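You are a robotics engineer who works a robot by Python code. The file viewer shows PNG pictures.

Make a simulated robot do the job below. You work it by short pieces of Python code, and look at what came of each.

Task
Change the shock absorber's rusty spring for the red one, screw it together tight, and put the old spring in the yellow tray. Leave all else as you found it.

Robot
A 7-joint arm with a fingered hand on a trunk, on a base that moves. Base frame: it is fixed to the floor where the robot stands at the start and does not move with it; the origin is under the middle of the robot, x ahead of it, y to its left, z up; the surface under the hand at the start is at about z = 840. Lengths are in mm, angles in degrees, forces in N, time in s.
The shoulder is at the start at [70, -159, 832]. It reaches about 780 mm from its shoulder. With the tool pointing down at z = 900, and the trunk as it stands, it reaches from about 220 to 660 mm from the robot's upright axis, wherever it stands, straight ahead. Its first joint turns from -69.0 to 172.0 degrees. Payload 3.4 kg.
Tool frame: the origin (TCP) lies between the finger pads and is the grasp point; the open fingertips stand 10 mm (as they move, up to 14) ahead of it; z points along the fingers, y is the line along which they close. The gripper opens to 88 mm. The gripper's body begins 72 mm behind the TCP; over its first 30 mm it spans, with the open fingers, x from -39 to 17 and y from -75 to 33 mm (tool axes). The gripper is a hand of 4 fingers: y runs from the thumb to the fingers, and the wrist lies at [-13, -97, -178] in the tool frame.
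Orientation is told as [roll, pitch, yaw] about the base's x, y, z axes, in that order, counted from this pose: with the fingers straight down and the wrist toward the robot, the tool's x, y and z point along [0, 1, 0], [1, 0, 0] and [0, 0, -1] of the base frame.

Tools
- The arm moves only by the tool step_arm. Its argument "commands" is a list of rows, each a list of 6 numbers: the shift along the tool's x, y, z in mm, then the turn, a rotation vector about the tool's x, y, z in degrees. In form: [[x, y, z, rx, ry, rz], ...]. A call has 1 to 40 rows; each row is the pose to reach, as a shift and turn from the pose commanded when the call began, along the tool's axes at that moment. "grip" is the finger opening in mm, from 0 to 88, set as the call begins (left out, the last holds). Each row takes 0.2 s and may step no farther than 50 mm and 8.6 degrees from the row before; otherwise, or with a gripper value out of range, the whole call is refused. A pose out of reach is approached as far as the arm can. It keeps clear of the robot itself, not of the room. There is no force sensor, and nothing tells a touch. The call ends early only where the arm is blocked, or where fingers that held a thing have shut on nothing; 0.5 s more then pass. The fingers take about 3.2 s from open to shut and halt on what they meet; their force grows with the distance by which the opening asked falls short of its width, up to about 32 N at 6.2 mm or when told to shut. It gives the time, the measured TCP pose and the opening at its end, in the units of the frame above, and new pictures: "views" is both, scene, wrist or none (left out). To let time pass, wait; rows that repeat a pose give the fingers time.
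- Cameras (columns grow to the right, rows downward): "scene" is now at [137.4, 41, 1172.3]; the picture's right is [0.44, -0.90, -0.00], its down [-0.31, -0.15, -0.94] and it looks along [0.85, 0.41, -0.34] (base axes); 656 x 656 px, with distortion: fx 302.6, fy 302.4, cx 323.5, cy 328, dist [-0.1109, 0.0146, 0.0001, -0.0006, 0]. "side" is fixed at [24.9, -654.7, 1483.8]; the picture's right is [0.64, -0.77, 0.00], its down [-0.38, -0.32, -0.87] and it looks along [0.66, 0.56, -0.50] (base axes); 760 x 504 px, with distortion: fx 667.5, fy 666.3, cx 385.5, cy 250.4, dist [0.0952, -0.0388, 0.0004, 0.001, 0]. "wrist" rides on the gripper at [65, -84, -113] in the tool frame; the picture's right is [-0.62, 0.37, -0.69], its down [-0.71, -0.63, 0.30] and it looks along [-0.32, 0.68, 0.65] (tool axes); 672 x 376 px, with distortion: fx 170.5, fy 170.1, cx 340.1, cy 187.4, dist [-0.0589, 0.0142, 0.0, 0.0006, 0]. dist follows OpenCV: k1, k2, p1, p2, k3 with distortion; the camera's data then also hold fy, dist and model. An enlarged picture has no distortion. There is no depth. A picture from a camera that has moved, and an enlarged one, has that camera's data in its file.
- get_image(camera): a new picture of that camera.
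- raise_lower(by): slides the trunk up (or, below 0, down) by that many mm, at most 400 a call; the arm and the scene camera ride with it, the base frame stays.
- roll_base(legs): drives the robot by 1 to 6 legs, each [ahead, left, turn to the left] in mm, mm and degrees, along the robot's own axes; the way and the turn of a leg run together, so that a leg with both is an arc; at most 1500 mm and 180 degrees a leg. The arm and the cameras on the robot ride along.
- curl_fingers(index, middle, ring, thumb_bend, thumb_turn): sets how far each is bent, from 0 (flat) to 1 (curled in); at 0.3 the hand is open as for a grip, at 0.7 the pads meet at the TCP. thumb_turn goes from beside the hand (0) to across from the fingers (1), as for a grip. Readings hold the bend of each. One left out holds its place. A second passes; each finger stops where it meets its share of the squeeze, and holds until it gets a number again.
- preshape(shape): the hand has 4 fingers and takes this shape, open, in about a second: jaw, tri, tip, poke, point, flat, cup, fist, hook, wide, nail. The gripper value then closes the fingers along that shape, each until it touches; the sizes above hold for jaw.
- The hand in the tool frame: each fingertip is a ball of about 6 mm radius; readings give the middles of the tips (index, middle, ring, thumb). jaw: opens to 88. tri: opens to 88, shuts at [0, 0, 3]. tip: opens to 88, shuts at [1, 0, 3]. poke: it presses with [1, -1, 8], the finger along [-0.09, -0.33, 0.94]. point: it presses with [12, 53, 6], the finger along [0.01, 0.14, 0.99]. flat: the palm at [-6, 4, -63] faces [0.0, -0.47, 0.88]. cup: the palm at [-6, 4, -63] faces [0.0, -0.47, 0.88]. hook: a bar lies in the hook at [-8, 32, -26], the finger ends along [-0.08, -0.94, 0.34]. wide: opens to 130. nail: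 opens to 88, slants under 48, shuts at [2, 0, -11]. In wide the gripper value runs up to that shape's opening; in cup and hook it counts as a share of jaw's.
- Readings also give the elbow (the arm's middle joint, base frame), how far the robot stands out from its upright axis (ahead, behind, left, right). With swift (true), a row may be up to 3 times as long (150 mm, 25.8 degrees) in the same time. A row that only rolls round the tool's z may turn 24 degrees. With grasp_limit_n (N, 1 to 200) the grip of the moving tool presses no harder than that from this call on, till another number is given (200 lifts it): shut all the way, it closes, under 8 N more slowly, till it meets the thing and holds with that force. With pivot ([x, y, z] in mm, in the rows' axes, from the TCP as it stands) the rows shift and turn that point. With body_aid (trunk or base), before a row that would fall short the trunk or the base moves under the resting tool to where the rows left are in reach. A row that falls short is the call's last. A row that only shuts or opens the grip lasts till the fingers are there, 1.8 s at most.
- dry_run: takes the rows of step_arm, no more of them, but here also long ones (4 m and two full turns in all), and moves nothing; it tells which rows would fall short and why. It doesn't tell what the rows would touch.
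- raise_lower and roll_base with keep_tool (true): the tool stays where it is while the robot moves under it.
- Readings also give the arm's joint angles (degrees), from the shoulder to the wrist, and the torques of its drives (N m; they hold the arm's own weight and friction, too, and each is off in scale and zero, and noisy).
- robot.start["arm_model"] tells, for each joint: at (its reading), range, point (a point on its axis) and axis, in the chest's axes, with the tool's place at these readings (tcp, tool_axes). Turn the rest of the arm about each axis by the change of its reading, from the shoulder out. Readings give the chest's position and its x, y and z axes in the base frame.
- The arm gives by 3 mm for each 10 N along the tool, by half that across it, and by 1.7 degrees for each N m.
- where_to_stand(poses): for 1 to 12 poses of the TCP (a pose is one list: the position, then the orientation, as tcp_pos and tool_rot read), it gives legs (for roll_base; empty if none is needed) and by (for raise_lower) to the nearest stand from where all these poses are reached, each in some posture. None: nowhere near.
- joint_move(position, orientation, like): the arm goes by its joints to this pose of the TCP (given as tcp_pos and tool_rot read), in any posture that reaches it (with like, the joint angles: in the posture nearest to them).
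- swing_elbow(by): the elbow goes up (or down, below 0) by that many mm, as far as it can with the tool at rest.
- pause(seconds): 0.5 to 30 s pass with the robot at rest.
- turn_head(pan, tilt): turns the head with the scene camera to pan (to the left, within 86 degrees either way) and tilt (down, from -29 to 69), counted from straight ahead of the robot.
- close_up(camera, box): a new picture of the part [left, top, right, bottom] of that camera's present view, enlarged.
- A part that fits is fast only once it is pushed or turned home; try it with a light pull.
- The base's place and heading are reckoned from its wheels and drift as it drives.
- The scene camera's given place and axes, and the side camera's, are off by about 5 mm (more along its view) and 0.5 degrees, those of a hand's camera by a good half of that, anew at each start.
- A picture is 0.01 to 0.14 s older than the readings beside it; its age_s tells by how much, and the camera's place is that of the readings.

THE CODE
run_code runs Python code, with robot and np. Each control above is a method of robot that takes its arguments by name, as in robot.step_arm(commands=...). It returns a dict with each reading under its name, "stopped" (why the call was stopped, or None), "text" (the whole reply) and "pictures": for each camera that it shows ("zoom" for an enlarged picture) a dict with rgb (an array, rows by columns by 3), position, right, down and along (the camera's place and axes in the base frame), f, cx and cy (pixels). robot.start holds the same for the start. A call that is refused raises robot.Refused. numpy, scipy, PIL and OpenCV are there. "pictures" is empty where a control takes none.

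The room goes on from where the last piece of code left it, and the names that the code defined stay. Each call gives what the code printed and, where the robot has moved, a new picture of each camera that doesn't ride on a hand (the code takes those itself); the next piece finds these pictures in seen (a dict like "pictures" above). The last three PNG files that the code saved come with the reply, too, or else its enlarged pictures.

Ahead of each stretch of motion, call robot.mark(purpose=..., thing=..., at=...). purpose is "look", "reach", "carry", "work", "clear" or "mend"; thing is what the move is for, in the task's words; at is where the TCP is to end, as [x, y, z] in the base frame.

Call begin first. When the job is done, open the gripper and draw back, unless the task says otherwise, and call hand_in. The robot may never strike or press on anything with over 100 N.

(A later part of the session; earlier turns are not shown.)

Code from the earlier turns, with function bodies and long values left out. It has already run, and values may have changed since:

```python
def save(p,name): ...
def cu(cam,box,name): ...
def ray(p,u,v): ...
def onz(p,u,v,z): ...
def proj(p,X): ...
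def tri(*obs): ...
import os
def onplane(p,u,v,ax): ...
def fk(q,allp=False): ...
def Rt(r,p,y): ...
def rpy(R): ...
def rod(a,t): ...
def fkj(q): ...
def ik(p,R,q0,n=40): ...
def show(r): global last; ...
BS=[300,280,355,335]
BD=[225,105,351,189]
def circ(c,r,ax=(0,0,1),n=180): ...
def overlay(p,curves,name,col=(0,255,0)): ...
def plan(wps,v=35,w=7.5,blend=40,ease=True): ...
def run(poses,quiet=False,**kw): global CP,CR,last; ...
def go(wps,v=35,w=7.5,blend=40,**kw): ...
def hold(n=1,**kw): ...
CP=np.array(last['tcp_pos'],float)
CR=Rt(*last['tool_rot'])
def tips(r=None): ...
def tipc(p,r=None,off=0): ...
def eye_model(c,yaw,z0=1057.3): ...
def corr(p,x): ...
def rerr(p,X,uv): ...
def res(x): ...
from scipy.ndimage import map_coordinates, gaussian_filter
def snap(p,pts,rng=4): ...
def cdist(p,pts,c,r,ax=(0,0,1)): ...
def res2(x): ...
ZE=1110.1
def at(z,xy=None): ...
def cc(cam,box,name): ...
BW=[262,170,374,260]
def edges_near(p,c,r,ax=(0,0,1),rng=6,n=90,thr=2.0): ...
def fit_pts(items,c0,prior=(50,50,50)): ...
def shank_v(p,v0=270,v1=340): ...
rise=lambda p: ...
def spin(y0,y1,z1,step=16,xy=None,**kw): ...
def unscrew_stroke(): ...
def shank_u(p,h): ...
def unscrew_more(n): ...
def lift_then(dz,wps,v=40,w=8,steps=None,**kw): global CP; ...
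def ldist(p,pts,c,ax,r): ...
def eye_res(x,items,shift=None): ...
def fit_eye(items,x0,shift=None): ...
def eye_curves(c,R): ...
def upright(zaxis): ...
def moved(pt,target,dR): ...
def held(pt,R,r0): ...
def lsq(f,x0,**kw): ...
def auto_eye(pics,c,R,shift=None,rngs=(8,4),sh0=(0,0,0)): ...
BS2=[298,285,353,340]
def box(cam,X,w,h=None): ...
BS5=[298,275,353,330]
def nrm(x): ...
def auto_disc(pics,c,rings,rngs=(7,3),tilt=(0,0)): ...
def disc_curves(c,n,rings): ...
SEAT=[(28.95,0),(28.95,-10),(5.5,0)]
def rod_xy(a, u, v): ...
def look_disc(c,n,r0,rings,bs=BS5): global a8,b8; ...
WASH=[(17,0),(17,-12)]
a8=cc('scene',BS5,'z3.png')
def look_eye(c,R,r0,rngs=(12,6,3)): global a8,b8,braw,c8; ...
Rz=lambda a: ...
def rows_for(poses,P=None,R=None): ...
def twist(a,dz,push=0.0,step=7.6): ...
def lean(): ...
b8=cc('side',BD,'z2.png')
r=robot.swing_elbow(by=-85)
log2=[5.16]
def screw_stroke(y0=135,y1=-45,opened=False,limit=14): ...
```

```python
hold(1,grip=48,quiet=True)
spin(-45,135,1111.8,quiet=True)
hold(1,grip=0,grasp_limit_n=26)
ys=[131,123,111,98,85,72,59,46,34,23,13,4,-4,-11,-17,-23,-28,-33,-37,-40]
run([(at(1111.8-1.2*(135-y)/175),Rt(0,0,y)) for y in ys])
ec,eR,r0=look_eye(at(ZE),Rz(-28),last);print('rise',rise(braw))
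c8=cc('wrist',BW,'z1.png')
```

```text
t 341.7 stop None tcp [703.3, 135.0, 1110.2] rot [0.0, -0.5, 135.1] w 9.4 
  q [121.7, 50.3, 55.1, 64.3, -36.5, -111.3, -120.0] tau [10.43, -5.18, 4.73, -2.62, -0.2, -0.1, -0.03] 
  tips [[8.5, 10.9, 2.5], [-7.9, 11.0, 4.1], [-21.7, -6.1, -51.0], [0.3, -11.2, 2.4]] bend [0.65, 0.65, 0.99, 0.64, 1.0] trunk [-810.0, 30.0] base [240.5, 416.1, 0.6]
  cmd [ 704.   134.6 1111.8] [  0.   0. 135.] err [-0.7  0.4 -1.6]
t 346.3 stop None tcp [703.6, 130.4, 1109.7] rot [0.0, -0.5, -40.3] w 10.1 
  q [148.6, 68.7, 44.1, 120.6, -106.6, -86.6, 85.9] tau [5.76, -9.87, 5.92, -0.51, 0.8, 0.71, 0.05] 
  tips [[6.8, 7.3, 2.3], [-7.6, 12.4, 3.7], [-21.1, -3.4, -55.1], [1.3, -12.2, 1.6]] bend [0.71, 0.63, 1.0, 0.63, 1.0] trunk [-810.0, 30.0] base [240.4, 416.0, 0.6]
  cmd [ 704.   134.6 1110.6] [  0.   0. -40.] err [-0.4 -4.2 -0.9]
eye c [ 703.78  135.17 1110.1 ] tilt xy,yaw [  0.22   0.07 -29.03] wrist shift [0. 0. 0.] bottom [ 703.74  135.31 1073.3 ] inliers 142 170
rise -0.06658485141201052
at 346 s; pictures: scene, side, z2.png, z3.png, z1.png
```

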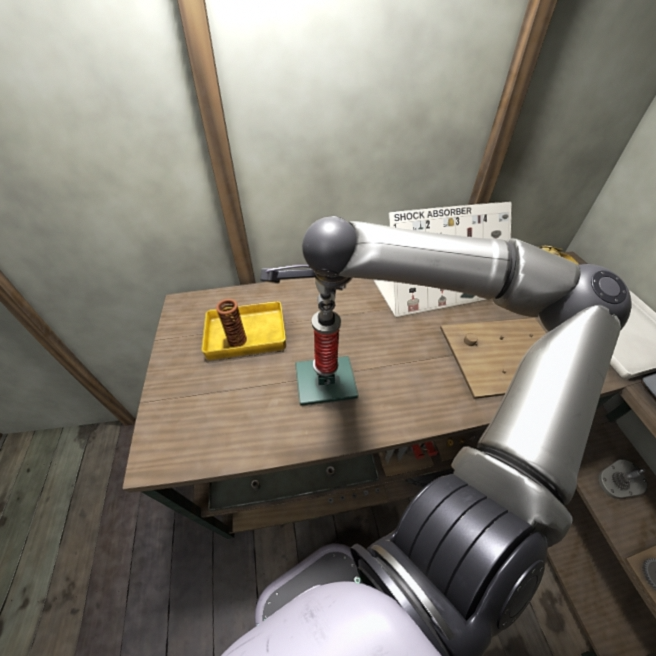

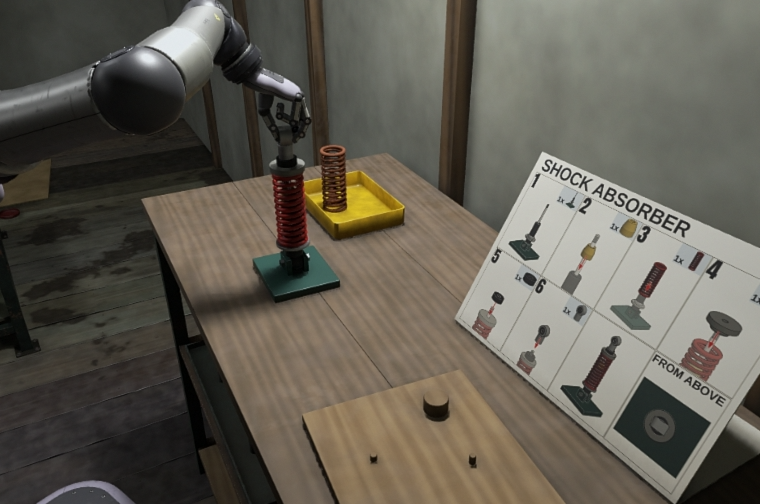

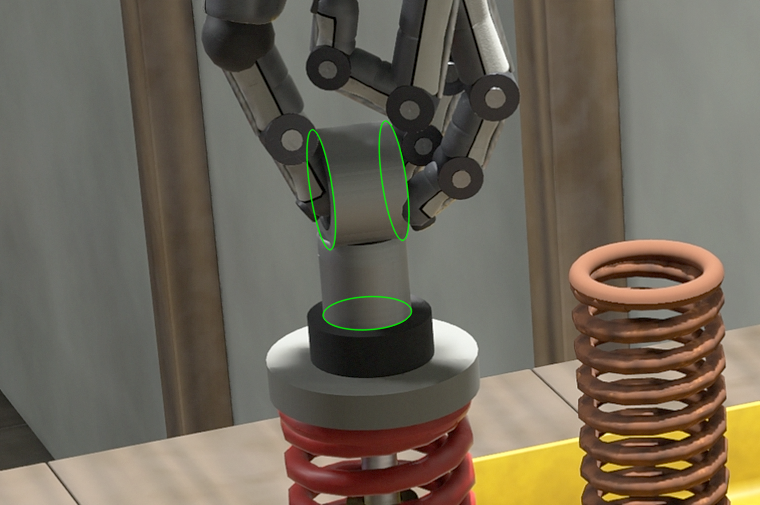

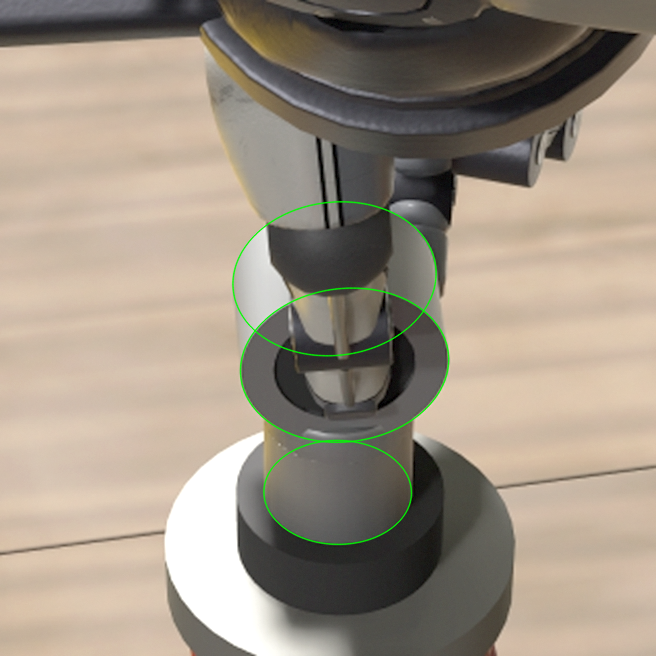

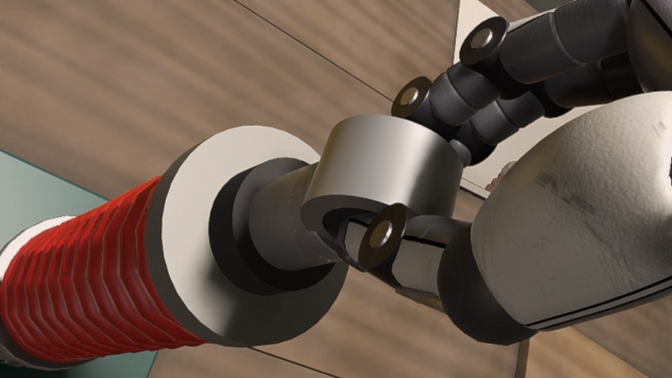

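```python
run([(at(1110.6),Rt(0,0,y)) for y in [-41,-44,-47,-50,-53,-55]],grip=0,grasp_limit_n=200)
ec,eR,r0=look_eye(ec,eR,last);print('rise',rise(braw))
c8=cc('wrist',BW,'z1.png')
```

```text
t 347.9 stop None tcp [702.5, 132.1, 1110.0] rot [0.0, -0.6, -54.9] w 9.8 
  q [145.4, 62.5, 45.5, 117.7, -103.7, -93.4, 100.7] tau [7.29, -9.43, 6.67, -1.2, 0.32, 0.83, 0.05] 
  tips [[6.8, 7.3, 2.3], [-7.6, 12.4, 3.7], [-21.1, -3.4, -55.1], [0.3, -11.6, 2.2]] bend [0.71, 0.63, 1.0, 0.63, 1.0] trunk [-810.0, 30.0] base [240.5, 416.1, 0.6]
  cmd [ 704.   134.6 1110.6] [  0.   0. -55.] err [-1.5 -2.5 -0.6]
eye c [ 703.    135.17 1110.19] tilt xy,yaw [  0.07  -1.41 -35.37] wrist shift [0. 0. 0.] bottom [ 703.9   135.21 1073.4 ] inliers 87 135
rise -0.10966198369846644
at 348 s; pictures: scene, side, z2.png, z3.png, z1.png
```

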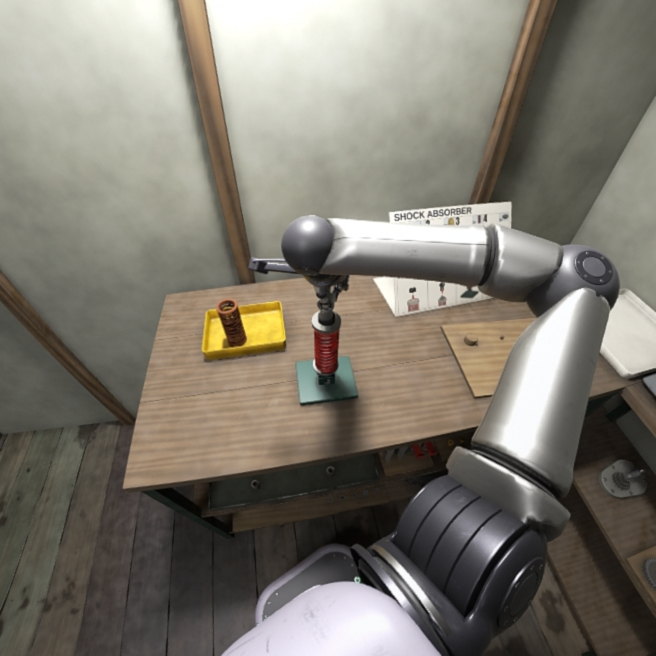

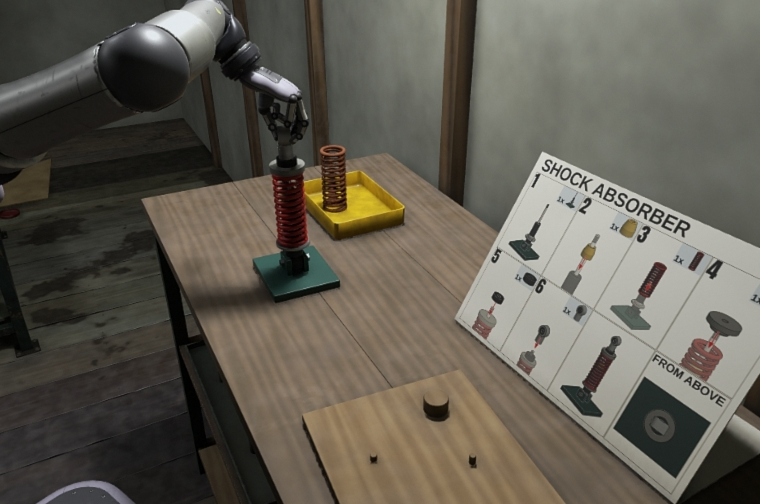

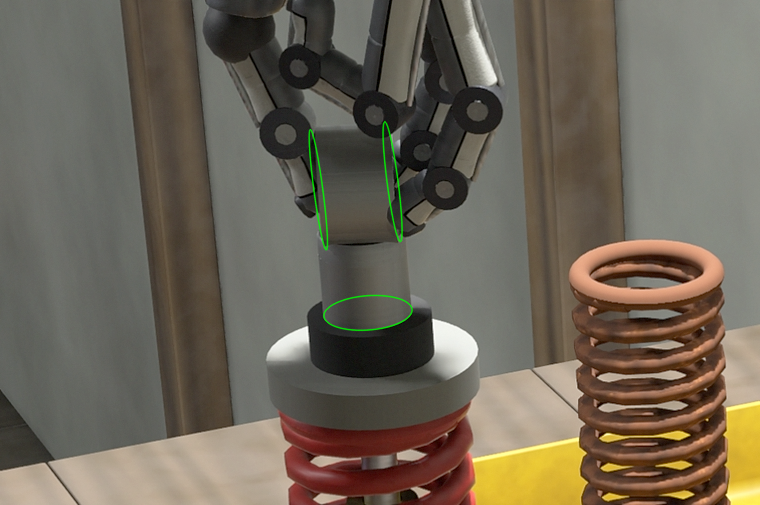

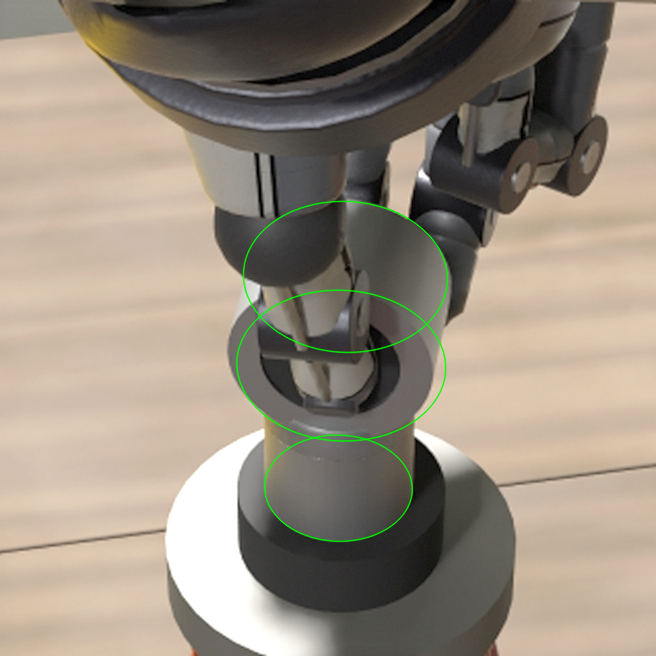

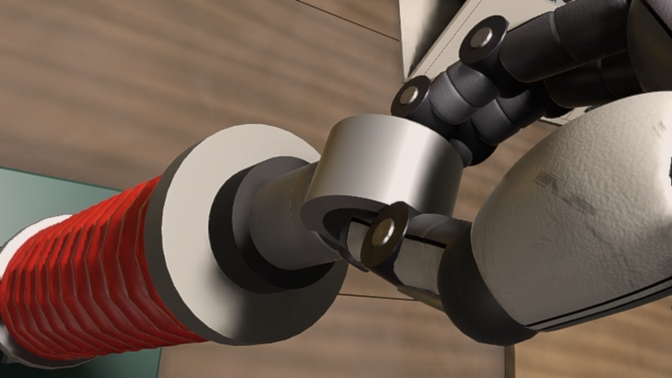

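```python
def eye_yaw(guess,span=24):
    global b8,a8,braw
    b8=cc('side',BD,'z2.png');a8=cc('scene',BS5,'z3.png');braw=dict(b8)
    G=[]
    for p in (b8,a8):
        p['rgb']=np.clip(255*(p['rgb']/255.)**0.7*1.2,0,255).astype(np.uint8)
        g=gaussian_filter(p['rgb'].astype(float).mean(2),1.2);G.append(np.gradient(g))
    c=np.array([703.77,135.2,1110.05]);ys=np.arange(guess-span,guess+span,0.5);sc=[]
    for y in ys:
        s=0
        for p,(gy,gx) in zip((b8,a8),G):
            for cv in eye_curves(c,Rz(y))[:2]:
                q=proj(p,cv);t=np.gradient(q,axis=0);N=np.stack([t[:,1],-t[:,0]],1);N/=np.linalg.norm(N,axis=1)[:,None]+1e-9
                v=np.abs(map_coordinates(gx,[q[:,1],q[:,0]],order=1)*N[:,0]+map_coordinates(gy,[q[:,1],q[:,0]],order=1)*N[:,1]);s+=np.sqrt(v).sum()
        sc.append(s)
    y=ys[int(np.argmax(sc))]
    overlay(b8,eye_curves(c,Rz(y)),'z2.png');overlay(a8,eye_curves(c,Rz(y)),'z3.png')
    return y
ye=eye_yaw(-40);print('eye yaw now',ye)
print(robot.dry_run(commands=rows_for([(CP,Rt(0,0,y)) for y in range(-60,-140,-5)]))['text'].split('\n')[0])
yh=-55
for k in range(2):
    run([(at(1110.5),Rt(0,0,yh-d)) for d in [2,5,9,13,17,20]]);yh-=20
    y2=eye_yaw(ye-10,18);print('hand',yh,'eye',y2,'rise',rise(braw));d=ye-y2;ye=y2
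    if d<15:break
c8=cc('wrist',BW,'z1.png')
```

```text
eye yaw now -42.5
every row is in reach
t 349.5 stop None tcp [702.3, 132.2, 1109.7] rot [0.1, -0.7, -75.1] w 9.6 
  q [142.4, 53.9, 45.2, 111.2, -96.3, -100.3, 118.7] tau [8.22, -7.89, 6.91, -2.11, 0.13, 0.63, 0.07] 
  tips [[6.7, 7.4, 2.0], [-7.6, 12.4, 3.7], [-21.1, -3.4, -55.1], [-0.6, -10.1, 1.0]] bend [0.7, 0.63, 1.0, 0.63, 1.0] trunk [-810.0, 30.0] base [240.4, 416.0, 0.6]
  cmd [ 704.   134.6 1110.5] [  0.   0. -75.] err [-1.7 -2.4 -0.8]
hand -75 eye -64.0 rise -0.15311932332417247
t 351.2 stop None tcp [702.0, 132.5, 1109.3] rot [0.1, -0.6, -94.6] w 10.5 
  q [143.5, 43.8, 38.1, 102.9, -83.7, -101.6, 133.6] tau [9.55, -6.65, 6.17, -2.78, 0.08, 0.69, 0.07] 
  tips [[6.5, 7.1, 0.9], [-7.3, 14.2, 3.9], [-21.1, -3.4, -55.1], [-3.4, -11.4, 0.8]] bend [0.71, 0.62, 1.0, 0.63, 1.0] trunk [-810.0, 30.0] base [240.5, 416.1, 0.6]
  cmd [ 704.   134.6 1110.5] [  0.   0. -95.] err [-2.  -2.1 -1.2]
hand -95 eye -76.0 rise -0.19533358767343162
at 351 s; pictures: scene, side, z2.png, z3.png, z1.png
```

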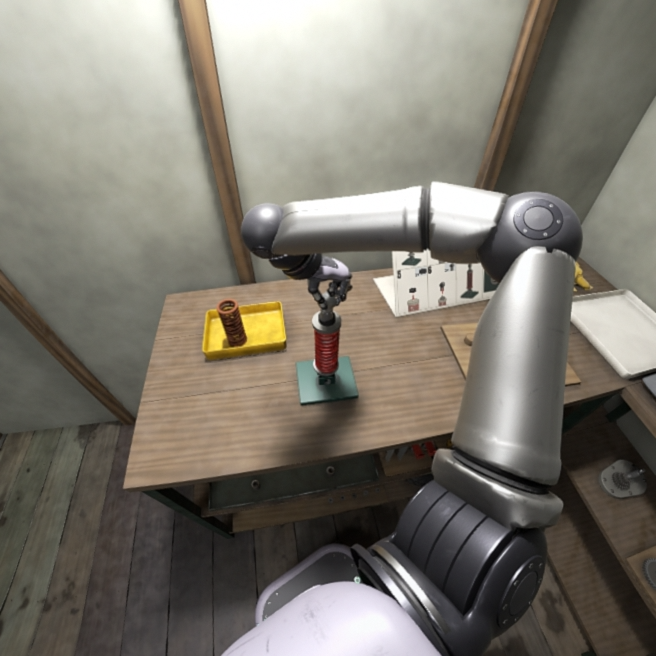

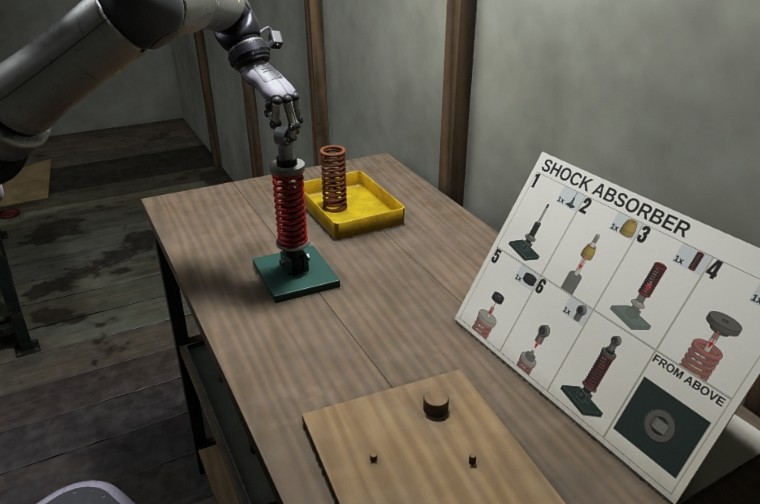

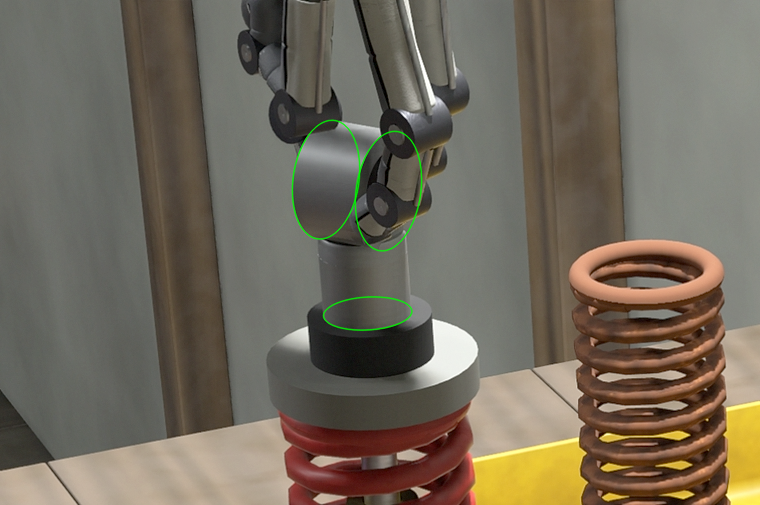

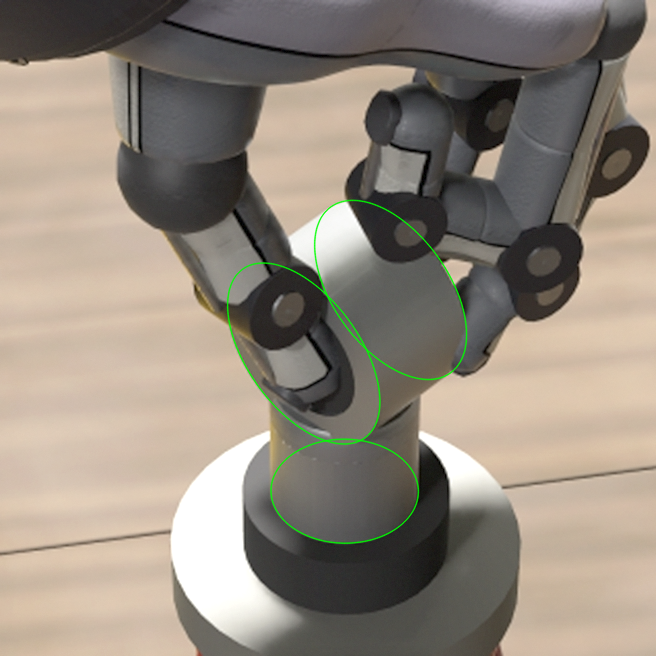

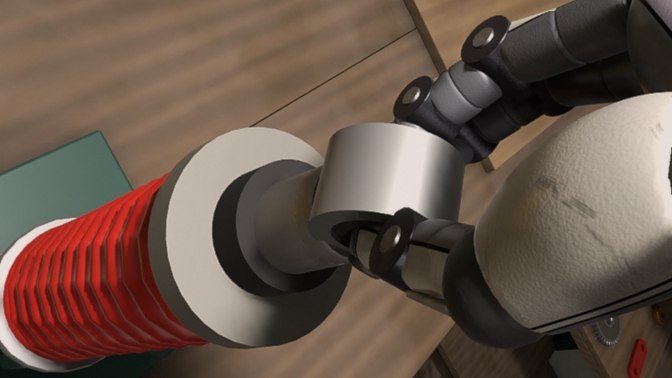

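```python
run([(at(1110.3),Rt(0,0,yh-d)) for d in [2,5,8,10,12]]);yh-=12
y2=eye_yaw(ye-6,14);print('hand',yh,'eye',y2,'rise',rise(braw));ye=y2
c8=cc('wrist',BW,'z1.png')
```

```text
t 352.6 stop None tcp [702.1, 132.3, 1109.7] rot [0.4, -0.9, -106.4] w 9.5 
  q [145.0, 36.3, 31.0, 97.5, -73.8, -99.9, 140.5] tau [9.51, -5.59, 4.96, -3.49, 0.08, 0.25, 0.09] 
  tips [[6.3, 5.6, 2.0], [-7.3, 14.2, 3.9], [-21.1, -3.4, -55.1], [-2.8, -12.1, 1.1]] bend [0.71, 0.62, 1.0, 0.63, 1.0] trunk [-810.0, 30.0] base [240.5, 416.1, 0.6]
  cmd [ 704.   134.6 1110.3] [   0.    0. -107.] err [-1.9 -2.3 -0.6]
hand -107 eye -86.0 rise -0.21220938546150347
at 353 s; pictures: scene, side, z2.png, z3.png, z1.png
```

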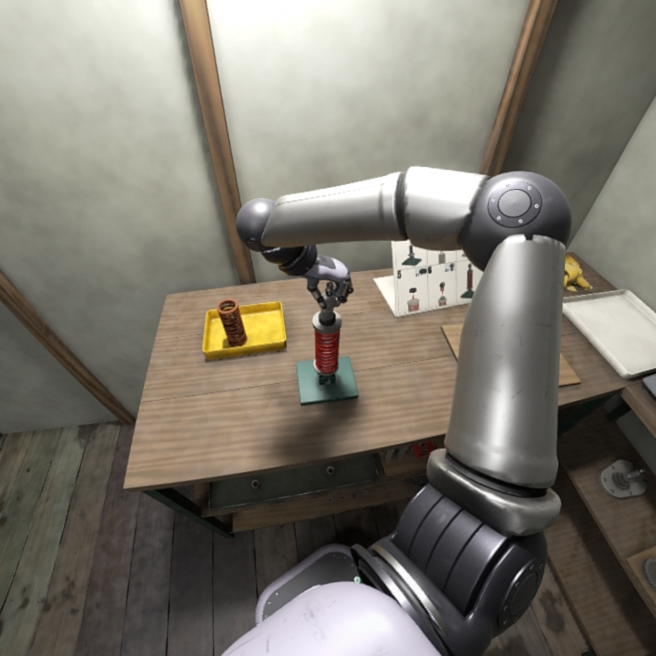

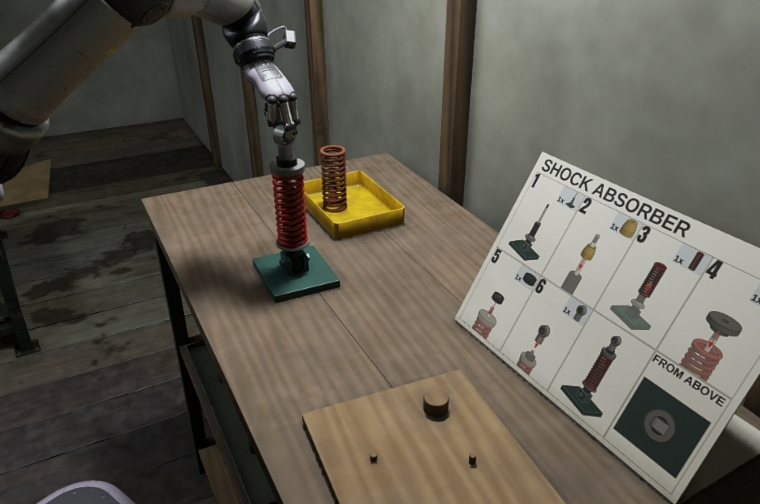

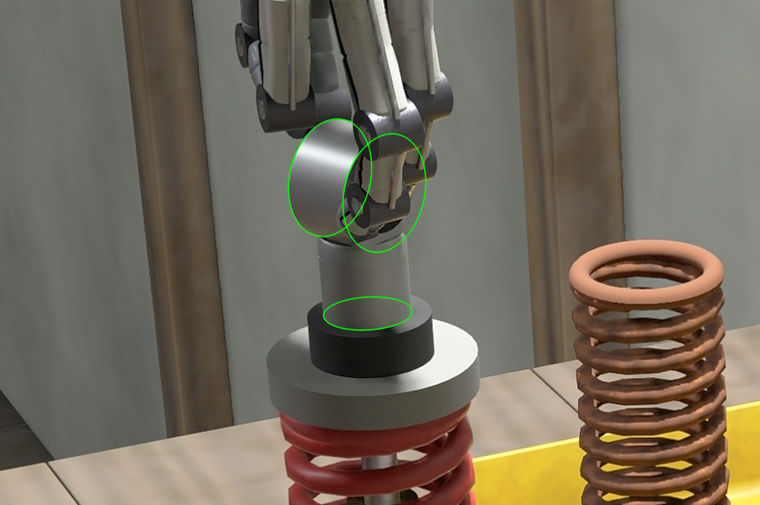

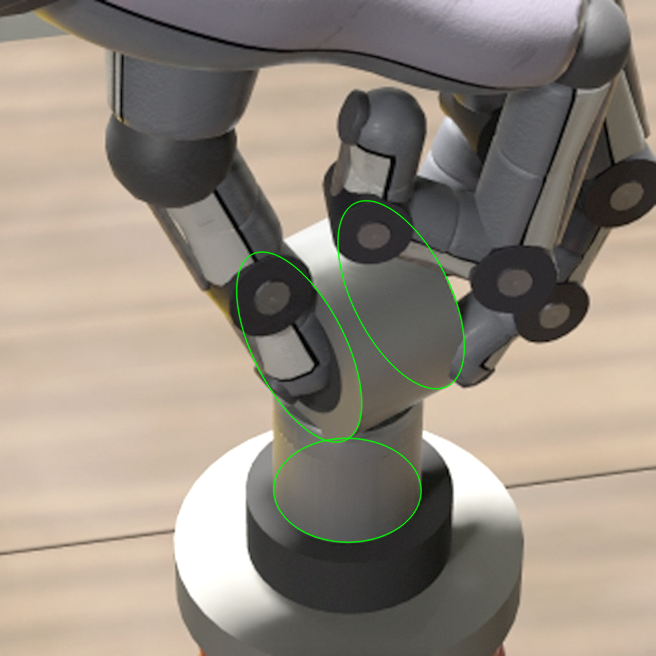

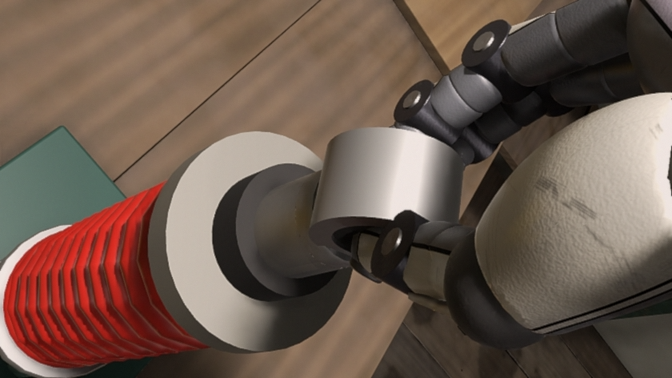

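```python
for k in range(2):
    pl=[(at(1110.2),Rt(0,0,yh-d)) for d in [2,5,8,11,14]]
    t=robot.dry_run(commands=rows_for(pl))['text']
    if not t.startswith('every'):print(t);break
    run(pl);yh-=14
    y2=eye_yaw(ye-6,14);print('hand',yh,'eye',y2,'rise',rise(braw),last['elbow'],lean());d=ye-y2;ye=y2
    if d<6:break
c8=cc('wrist',BW,'z1.png')
b_=cc('side',BD,'tmp.png');a_=cc('scene',BS2,'tmp.png');os.remove('tmp.png')
auto_disc([b_,a_],[704.2,135,1061.2],SEAT[:2]);auto_eye([b8,a8],np.array([703.77,135.2,1109.9]),Rz(ye),rngs=(4,3))
```

```text
t 354.1 stop None tcp [702.1, 133.7, 1111.4] rot [0.5, -0.8, -120.2] w 9.2 
  q [145.3, 27.5, 22.5, 90.6, -60.5, -98.1, 146.0] tau [9.72, -5.0, 4.48, -4.05, 0.4, 0.48, 0.15] 
  tips [[6.4, 5.6, 1.7], [-5.6, 14.1, 4.1], [-21.1, -3.4, -55.1], [-3.4, -11.2, 1.0]] bend [0.71, 0.62, 1.0, 0.63, 1.0] trunk [-810.0, 30.0] base [240.4, 416.0, 0.6]
  cmd [ 704.   134.6 1110.2] [   0.    0. -121.] err [-1.9 -0.9  1.2]
hand -121 eye -97.0 rise -0.23642848629280433 [474.9, 136.6, 1379.7] 35.66900548027872
t 355.8 stop None tcp [702.3, 134.1, 1111.3] rot [0.2, -0.5, -133.7] w 9.1 
  q [143.8, 20.9, 15.0, 83.8, -48.1, -98.1, 150.2] tau [10.22, -4.14, 3.35, -4.34, 0.62, 0.58, 0.19] 
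  tips [[6.4, 5.6, 1.7], [-6.1, 15.2, 4.3], [-21.1, -3.4, -55.1], [-3.4, -11.2, 1.0]] bend [0.71, 0.61, 1.0, 0.63, 1.0] trunk [-810.0, 30.0] base [240.4, 416.0, 0.6]
  cmd [ 704.   134.6 1110.2] [   0.    0. -135.] err [-1.7 -0.5  1.1]
hand -135 eye -106.0 rise -0.26692192813707544 [489.8, 167.3, 1384.0] 26.133323293103285
disc top [ 703.82  134.75 1061.22] tilt [-0.05  0.02] inl 166 185
eye c [ 703.87  135.33 1109.86] tilt xy,yaw [   0.13    0.11 -105.43] wrist shift [0. 0. 0.] bottom [ 703.79  135.41 1073.06] inliers 120 156
at 356 s; pictures: scene, side, z2.png, z3.png, z1.png
```

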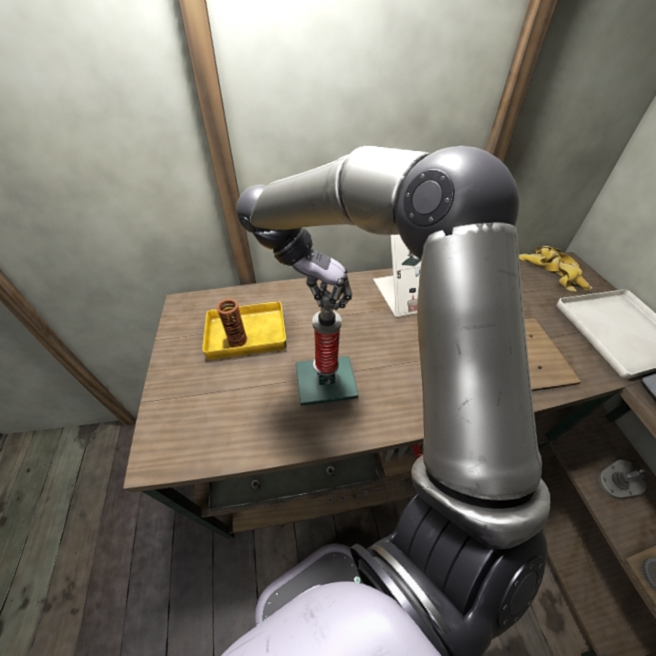

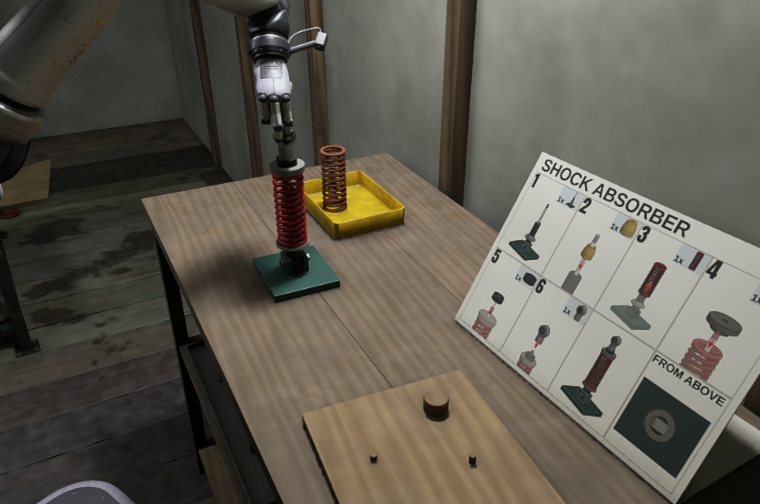

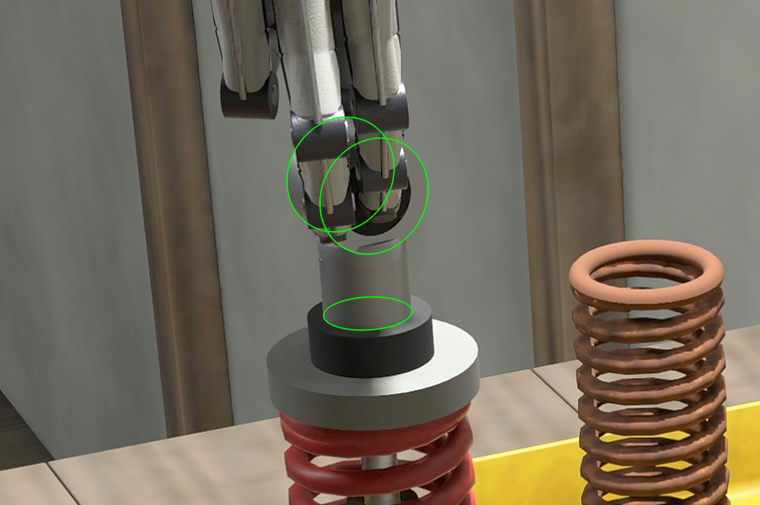

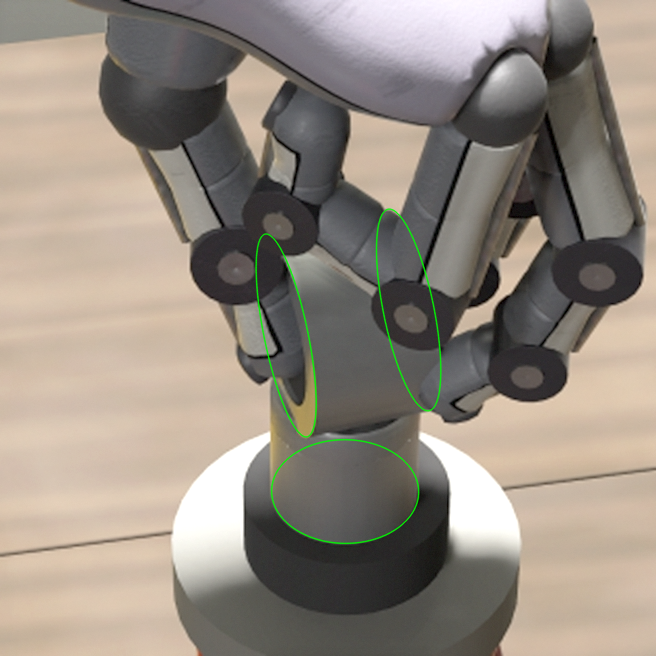

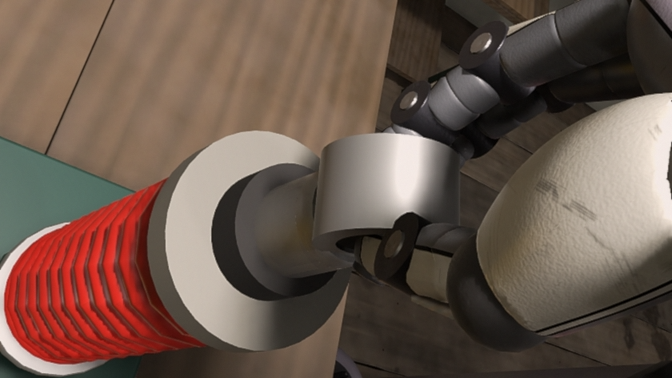

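```python
run([(CP+[0,0,z],CR) for z in (1.5,3,4)])
print('under pull: eye',eye_yaw(ye,20),'rise',rise(braw))
robot.mark(purpose='clear',thing="shock absorber's top eye",at=[704,135,1190])
hold(1,grip=56)
ye=eye_yaw(-70,60);print('released: eye',ye,'rise',rise(braw))
c8=cc('wrist',BW,'z1.png')
```

```text
t 357.0 stop None tcp [703.1, 135.5, 1109.9] rot [0.4, -0.5, -134.1] w 9.3 
  q [144.5, 18.0, 11.6, 83.4, -44.7, -96.4, 148.4] tau [13.7, -3.27, 2.9, -5.54, -0.41, 0.05, 0.26] 
  tips [[6.4, 5.6, 1.7], [-6.1, 15.2, 4.3], [-21.1, -3.4, -55.1], [-3.4, -11.2, 1.0]] bend [0.71, 0.61, 1.0, 0.63, 1.0] trunk [-810.0, 30.0] base [240.5, 416.1, 0.6]
  cmd [ 704.   134.6 1114.2] [   0.    0. -135.] err [-0.9  0.9 -4.3]
under pull: eye -122.5 rise 0.21684991874063386
t 358.5 stop None tcp [704.7, 135.7, 1114.0] rot [0.1, 0.2, -135.0] w 56.1 
  q [144.6, 18.4, 11.7, 82.6, -44.0, -96.8, 148.4] tau [10.01, -2.92, 2.2, -3.55, -0.25, -0.05, -0.06] 
  tips [[6.5, 34.1, 2.4], [-7.1, 35.4, 2.5], [-20.2, -6.5, -47.3], [-1.4, -34.5, 3.6]] bend [0.45, 0.44, 0.95, 0.44, 1.0] trunk [-810.0, 30.0] base [240.5, 416.0, 0.6]
  cmd [ 704.   134.6 1114.2] [   0.    0. -135.] err [ 0.7  1.1 -0.2]
released: eye -110.5 rise -1.9273575608029885
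at 358 s; pictures: scene, side, z2.png, z3.png, z1.png
```

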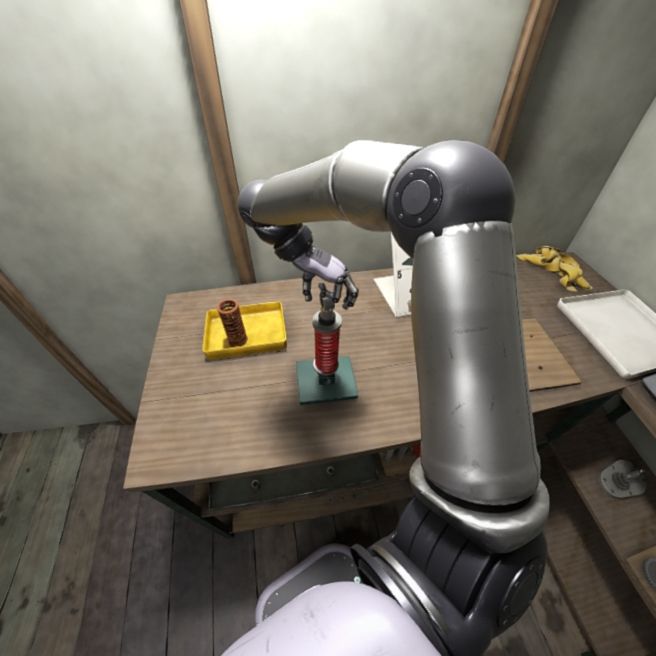

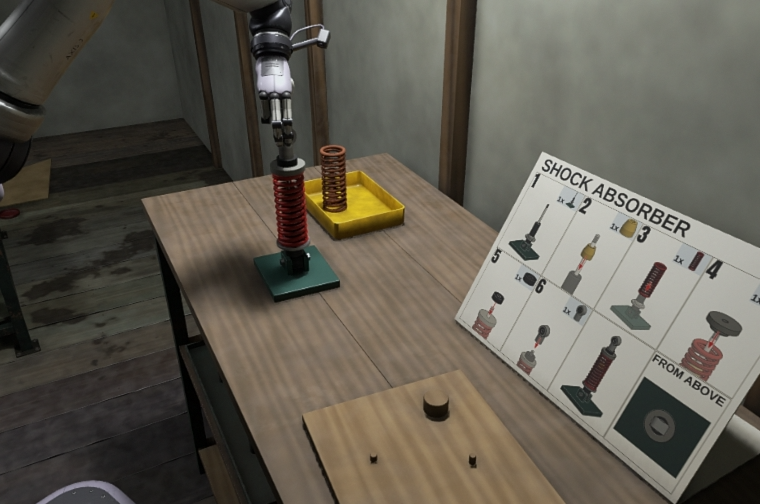

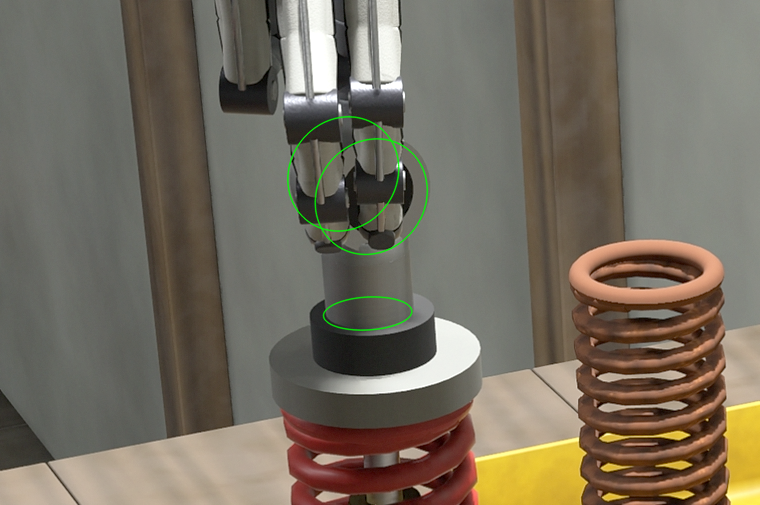

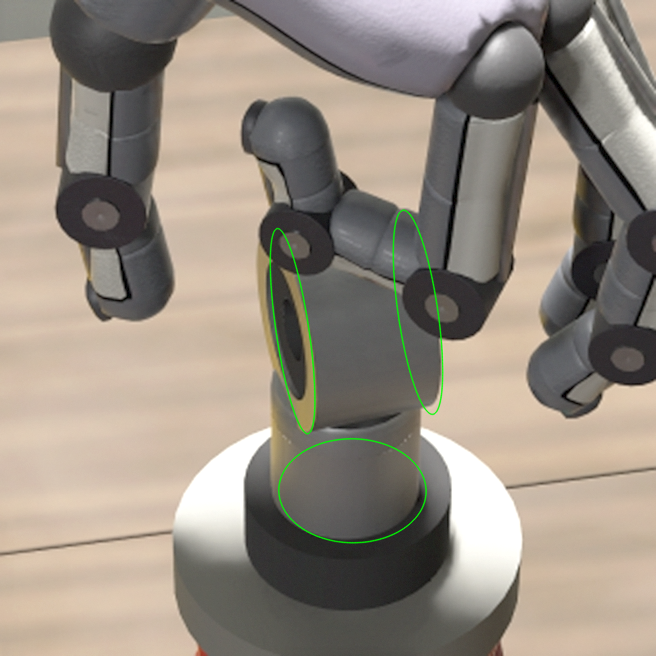

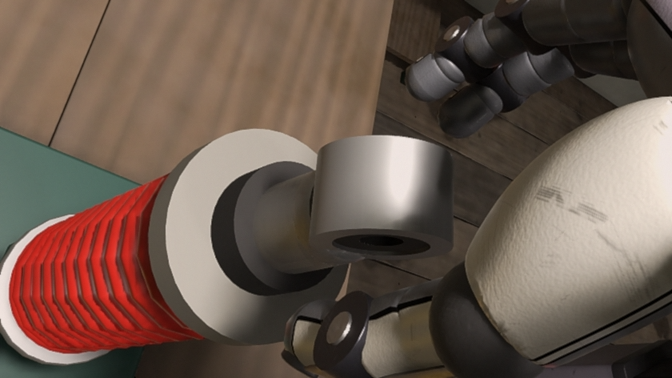

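```python
robot.mark(purpose='clear',thing="shock absorber",at=[690,-10,1240])
pl=plan([(CP+[0,0,75],CR),(np.array([690,-10,1240.]),Rt(0,0,-70))],v=26,w=7,blend=25)
t=robot.dry_run(commands=rows_for(pl))['text'];print(t);assert t.startswith('every')
run(pl)
bf=cc('side',BD,'z2.png');af=cc('scene',BS,'z3.png')
sc,sn=auto_disc([bf,af],[705,135.5,1061.2],SEAT[:2],rngs=(10,5,3))
auto_disc([bf,af],sc+[0,0,12],WASH,rngs=(6,3))
ec,eR,_=auto_eye([bf,af],sc+[0,0.4,48.7],Rz(-107),rngs=(8,4,3))
print('eye over seat',ec[2]-sc[2],'(48.79 at the start)')
cc('side',[170,110,470,309],'z1.png');cc('scene',[190,270,380,420],'z3.png');cc('side',BD,'z2.png')
```

```text
every row is in reach
fingertips at the last pose, as now bent (base frame): [[708.0, -39.0, 1236.0], [695.0, -45.0, 1236.0], [668.0, -11.0, 1286.0], [676.0, 23.0, 1236.0]]
t 362.0 stop None tcp [687.6, -11.0, 1239.6] rot [-0.1, 0.3, -70.0] w 56.0 
  q [169.4, 58.2, 27.7, 90.1, -94.9, -97.6, 78.5] tau [6.18, -11.0, 5.34, -2.29, -0.45, 0.19, -0.05] 
  tips [[6.5, 34.1, 2.4], [-7.5, 34.3, 2.7], [-20.2, -6.5, -47.3], [-1.4, -34.5, 3.6]] bend [0.45, 0.44, 0.95, 0.44, 1.0] trunk [-810.0, 30.0] base [240.5, 416.1, 0.6]
  cmd [ 690.  -10. 1240.] [  0.   0. -70.] err [-2.4 -1.  -0.4]
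disc top [ 705.34  135.31 1061.19] tilt [-0.09 -0.09] inl 166 182
disc top [ 705.37  135.31 1073.19] tilt [-0.07  0.05] inl 149 172
eye c [ 705.27  135.87 1110.  ] tilt xy,yaw [   0.05    0.17 -106.13] wrist shift [0. 0. 0.] bottom [ 705.16  135.9  1073.2 ] inliers 185 203
eye over seat 48.8151377576562 (48.79 at the start)
at 362 s; pictures: scene, side, z1.png, z3.png, z2.png
```

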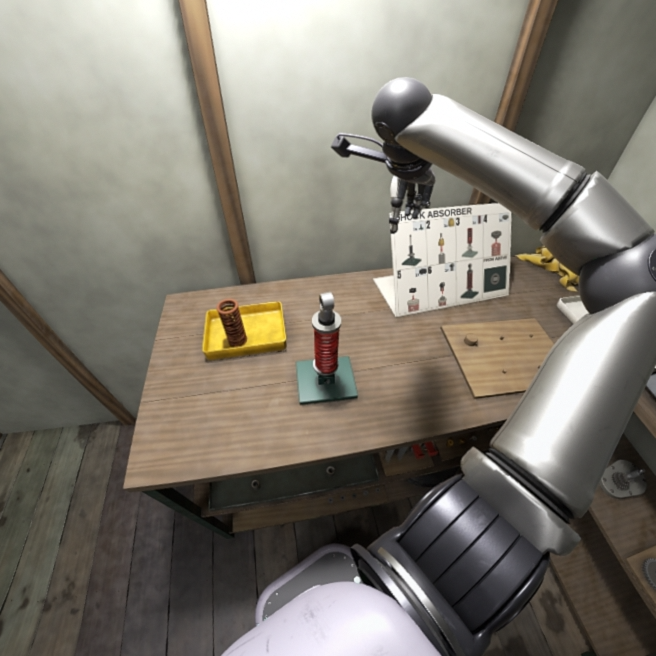

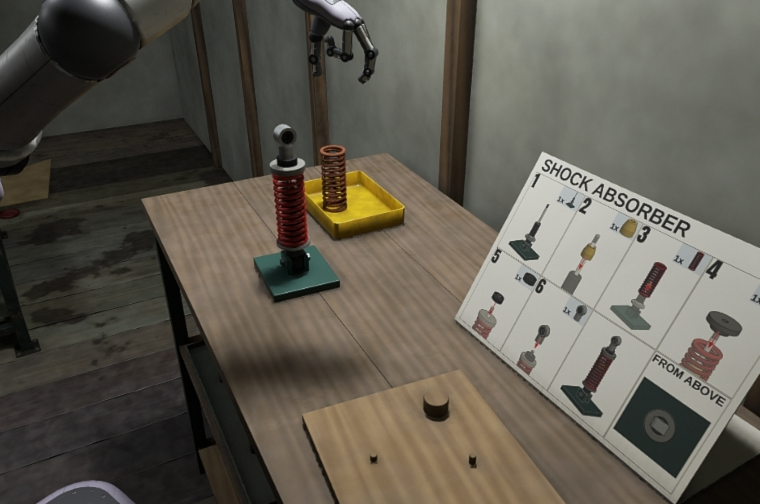

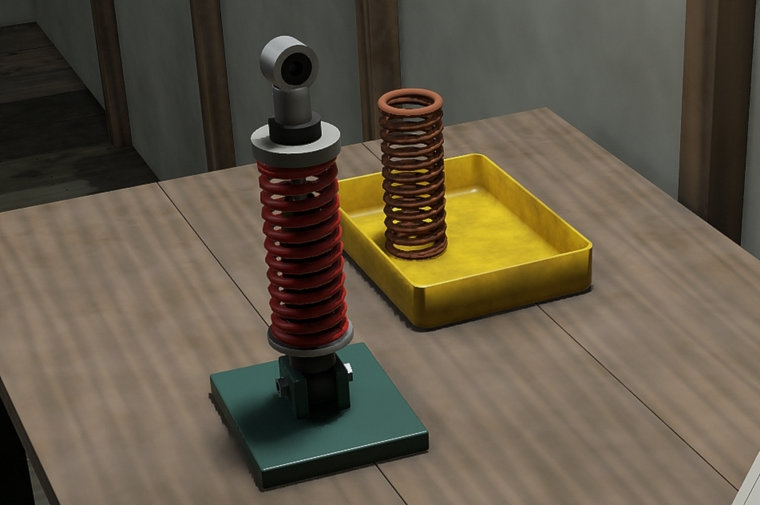

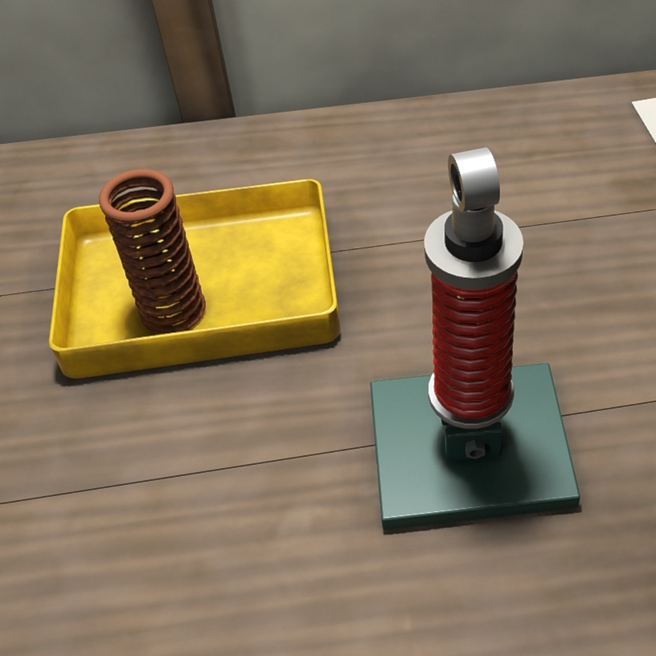

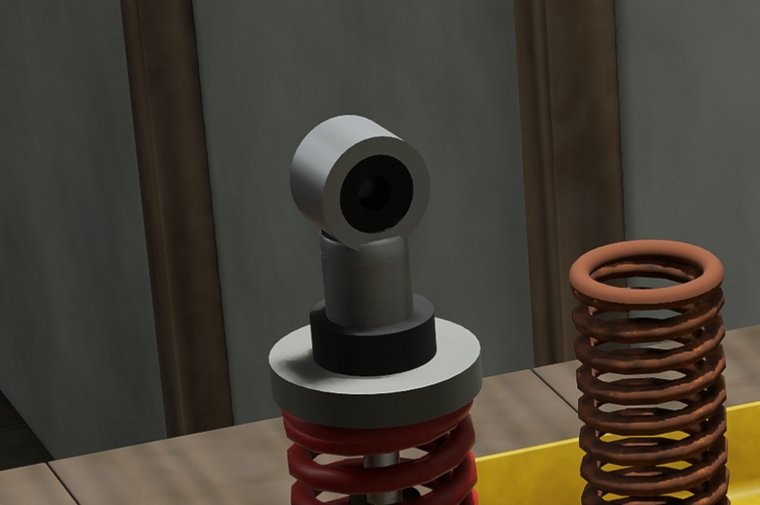

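Request:
hand_in()

```text
Handed in.
```

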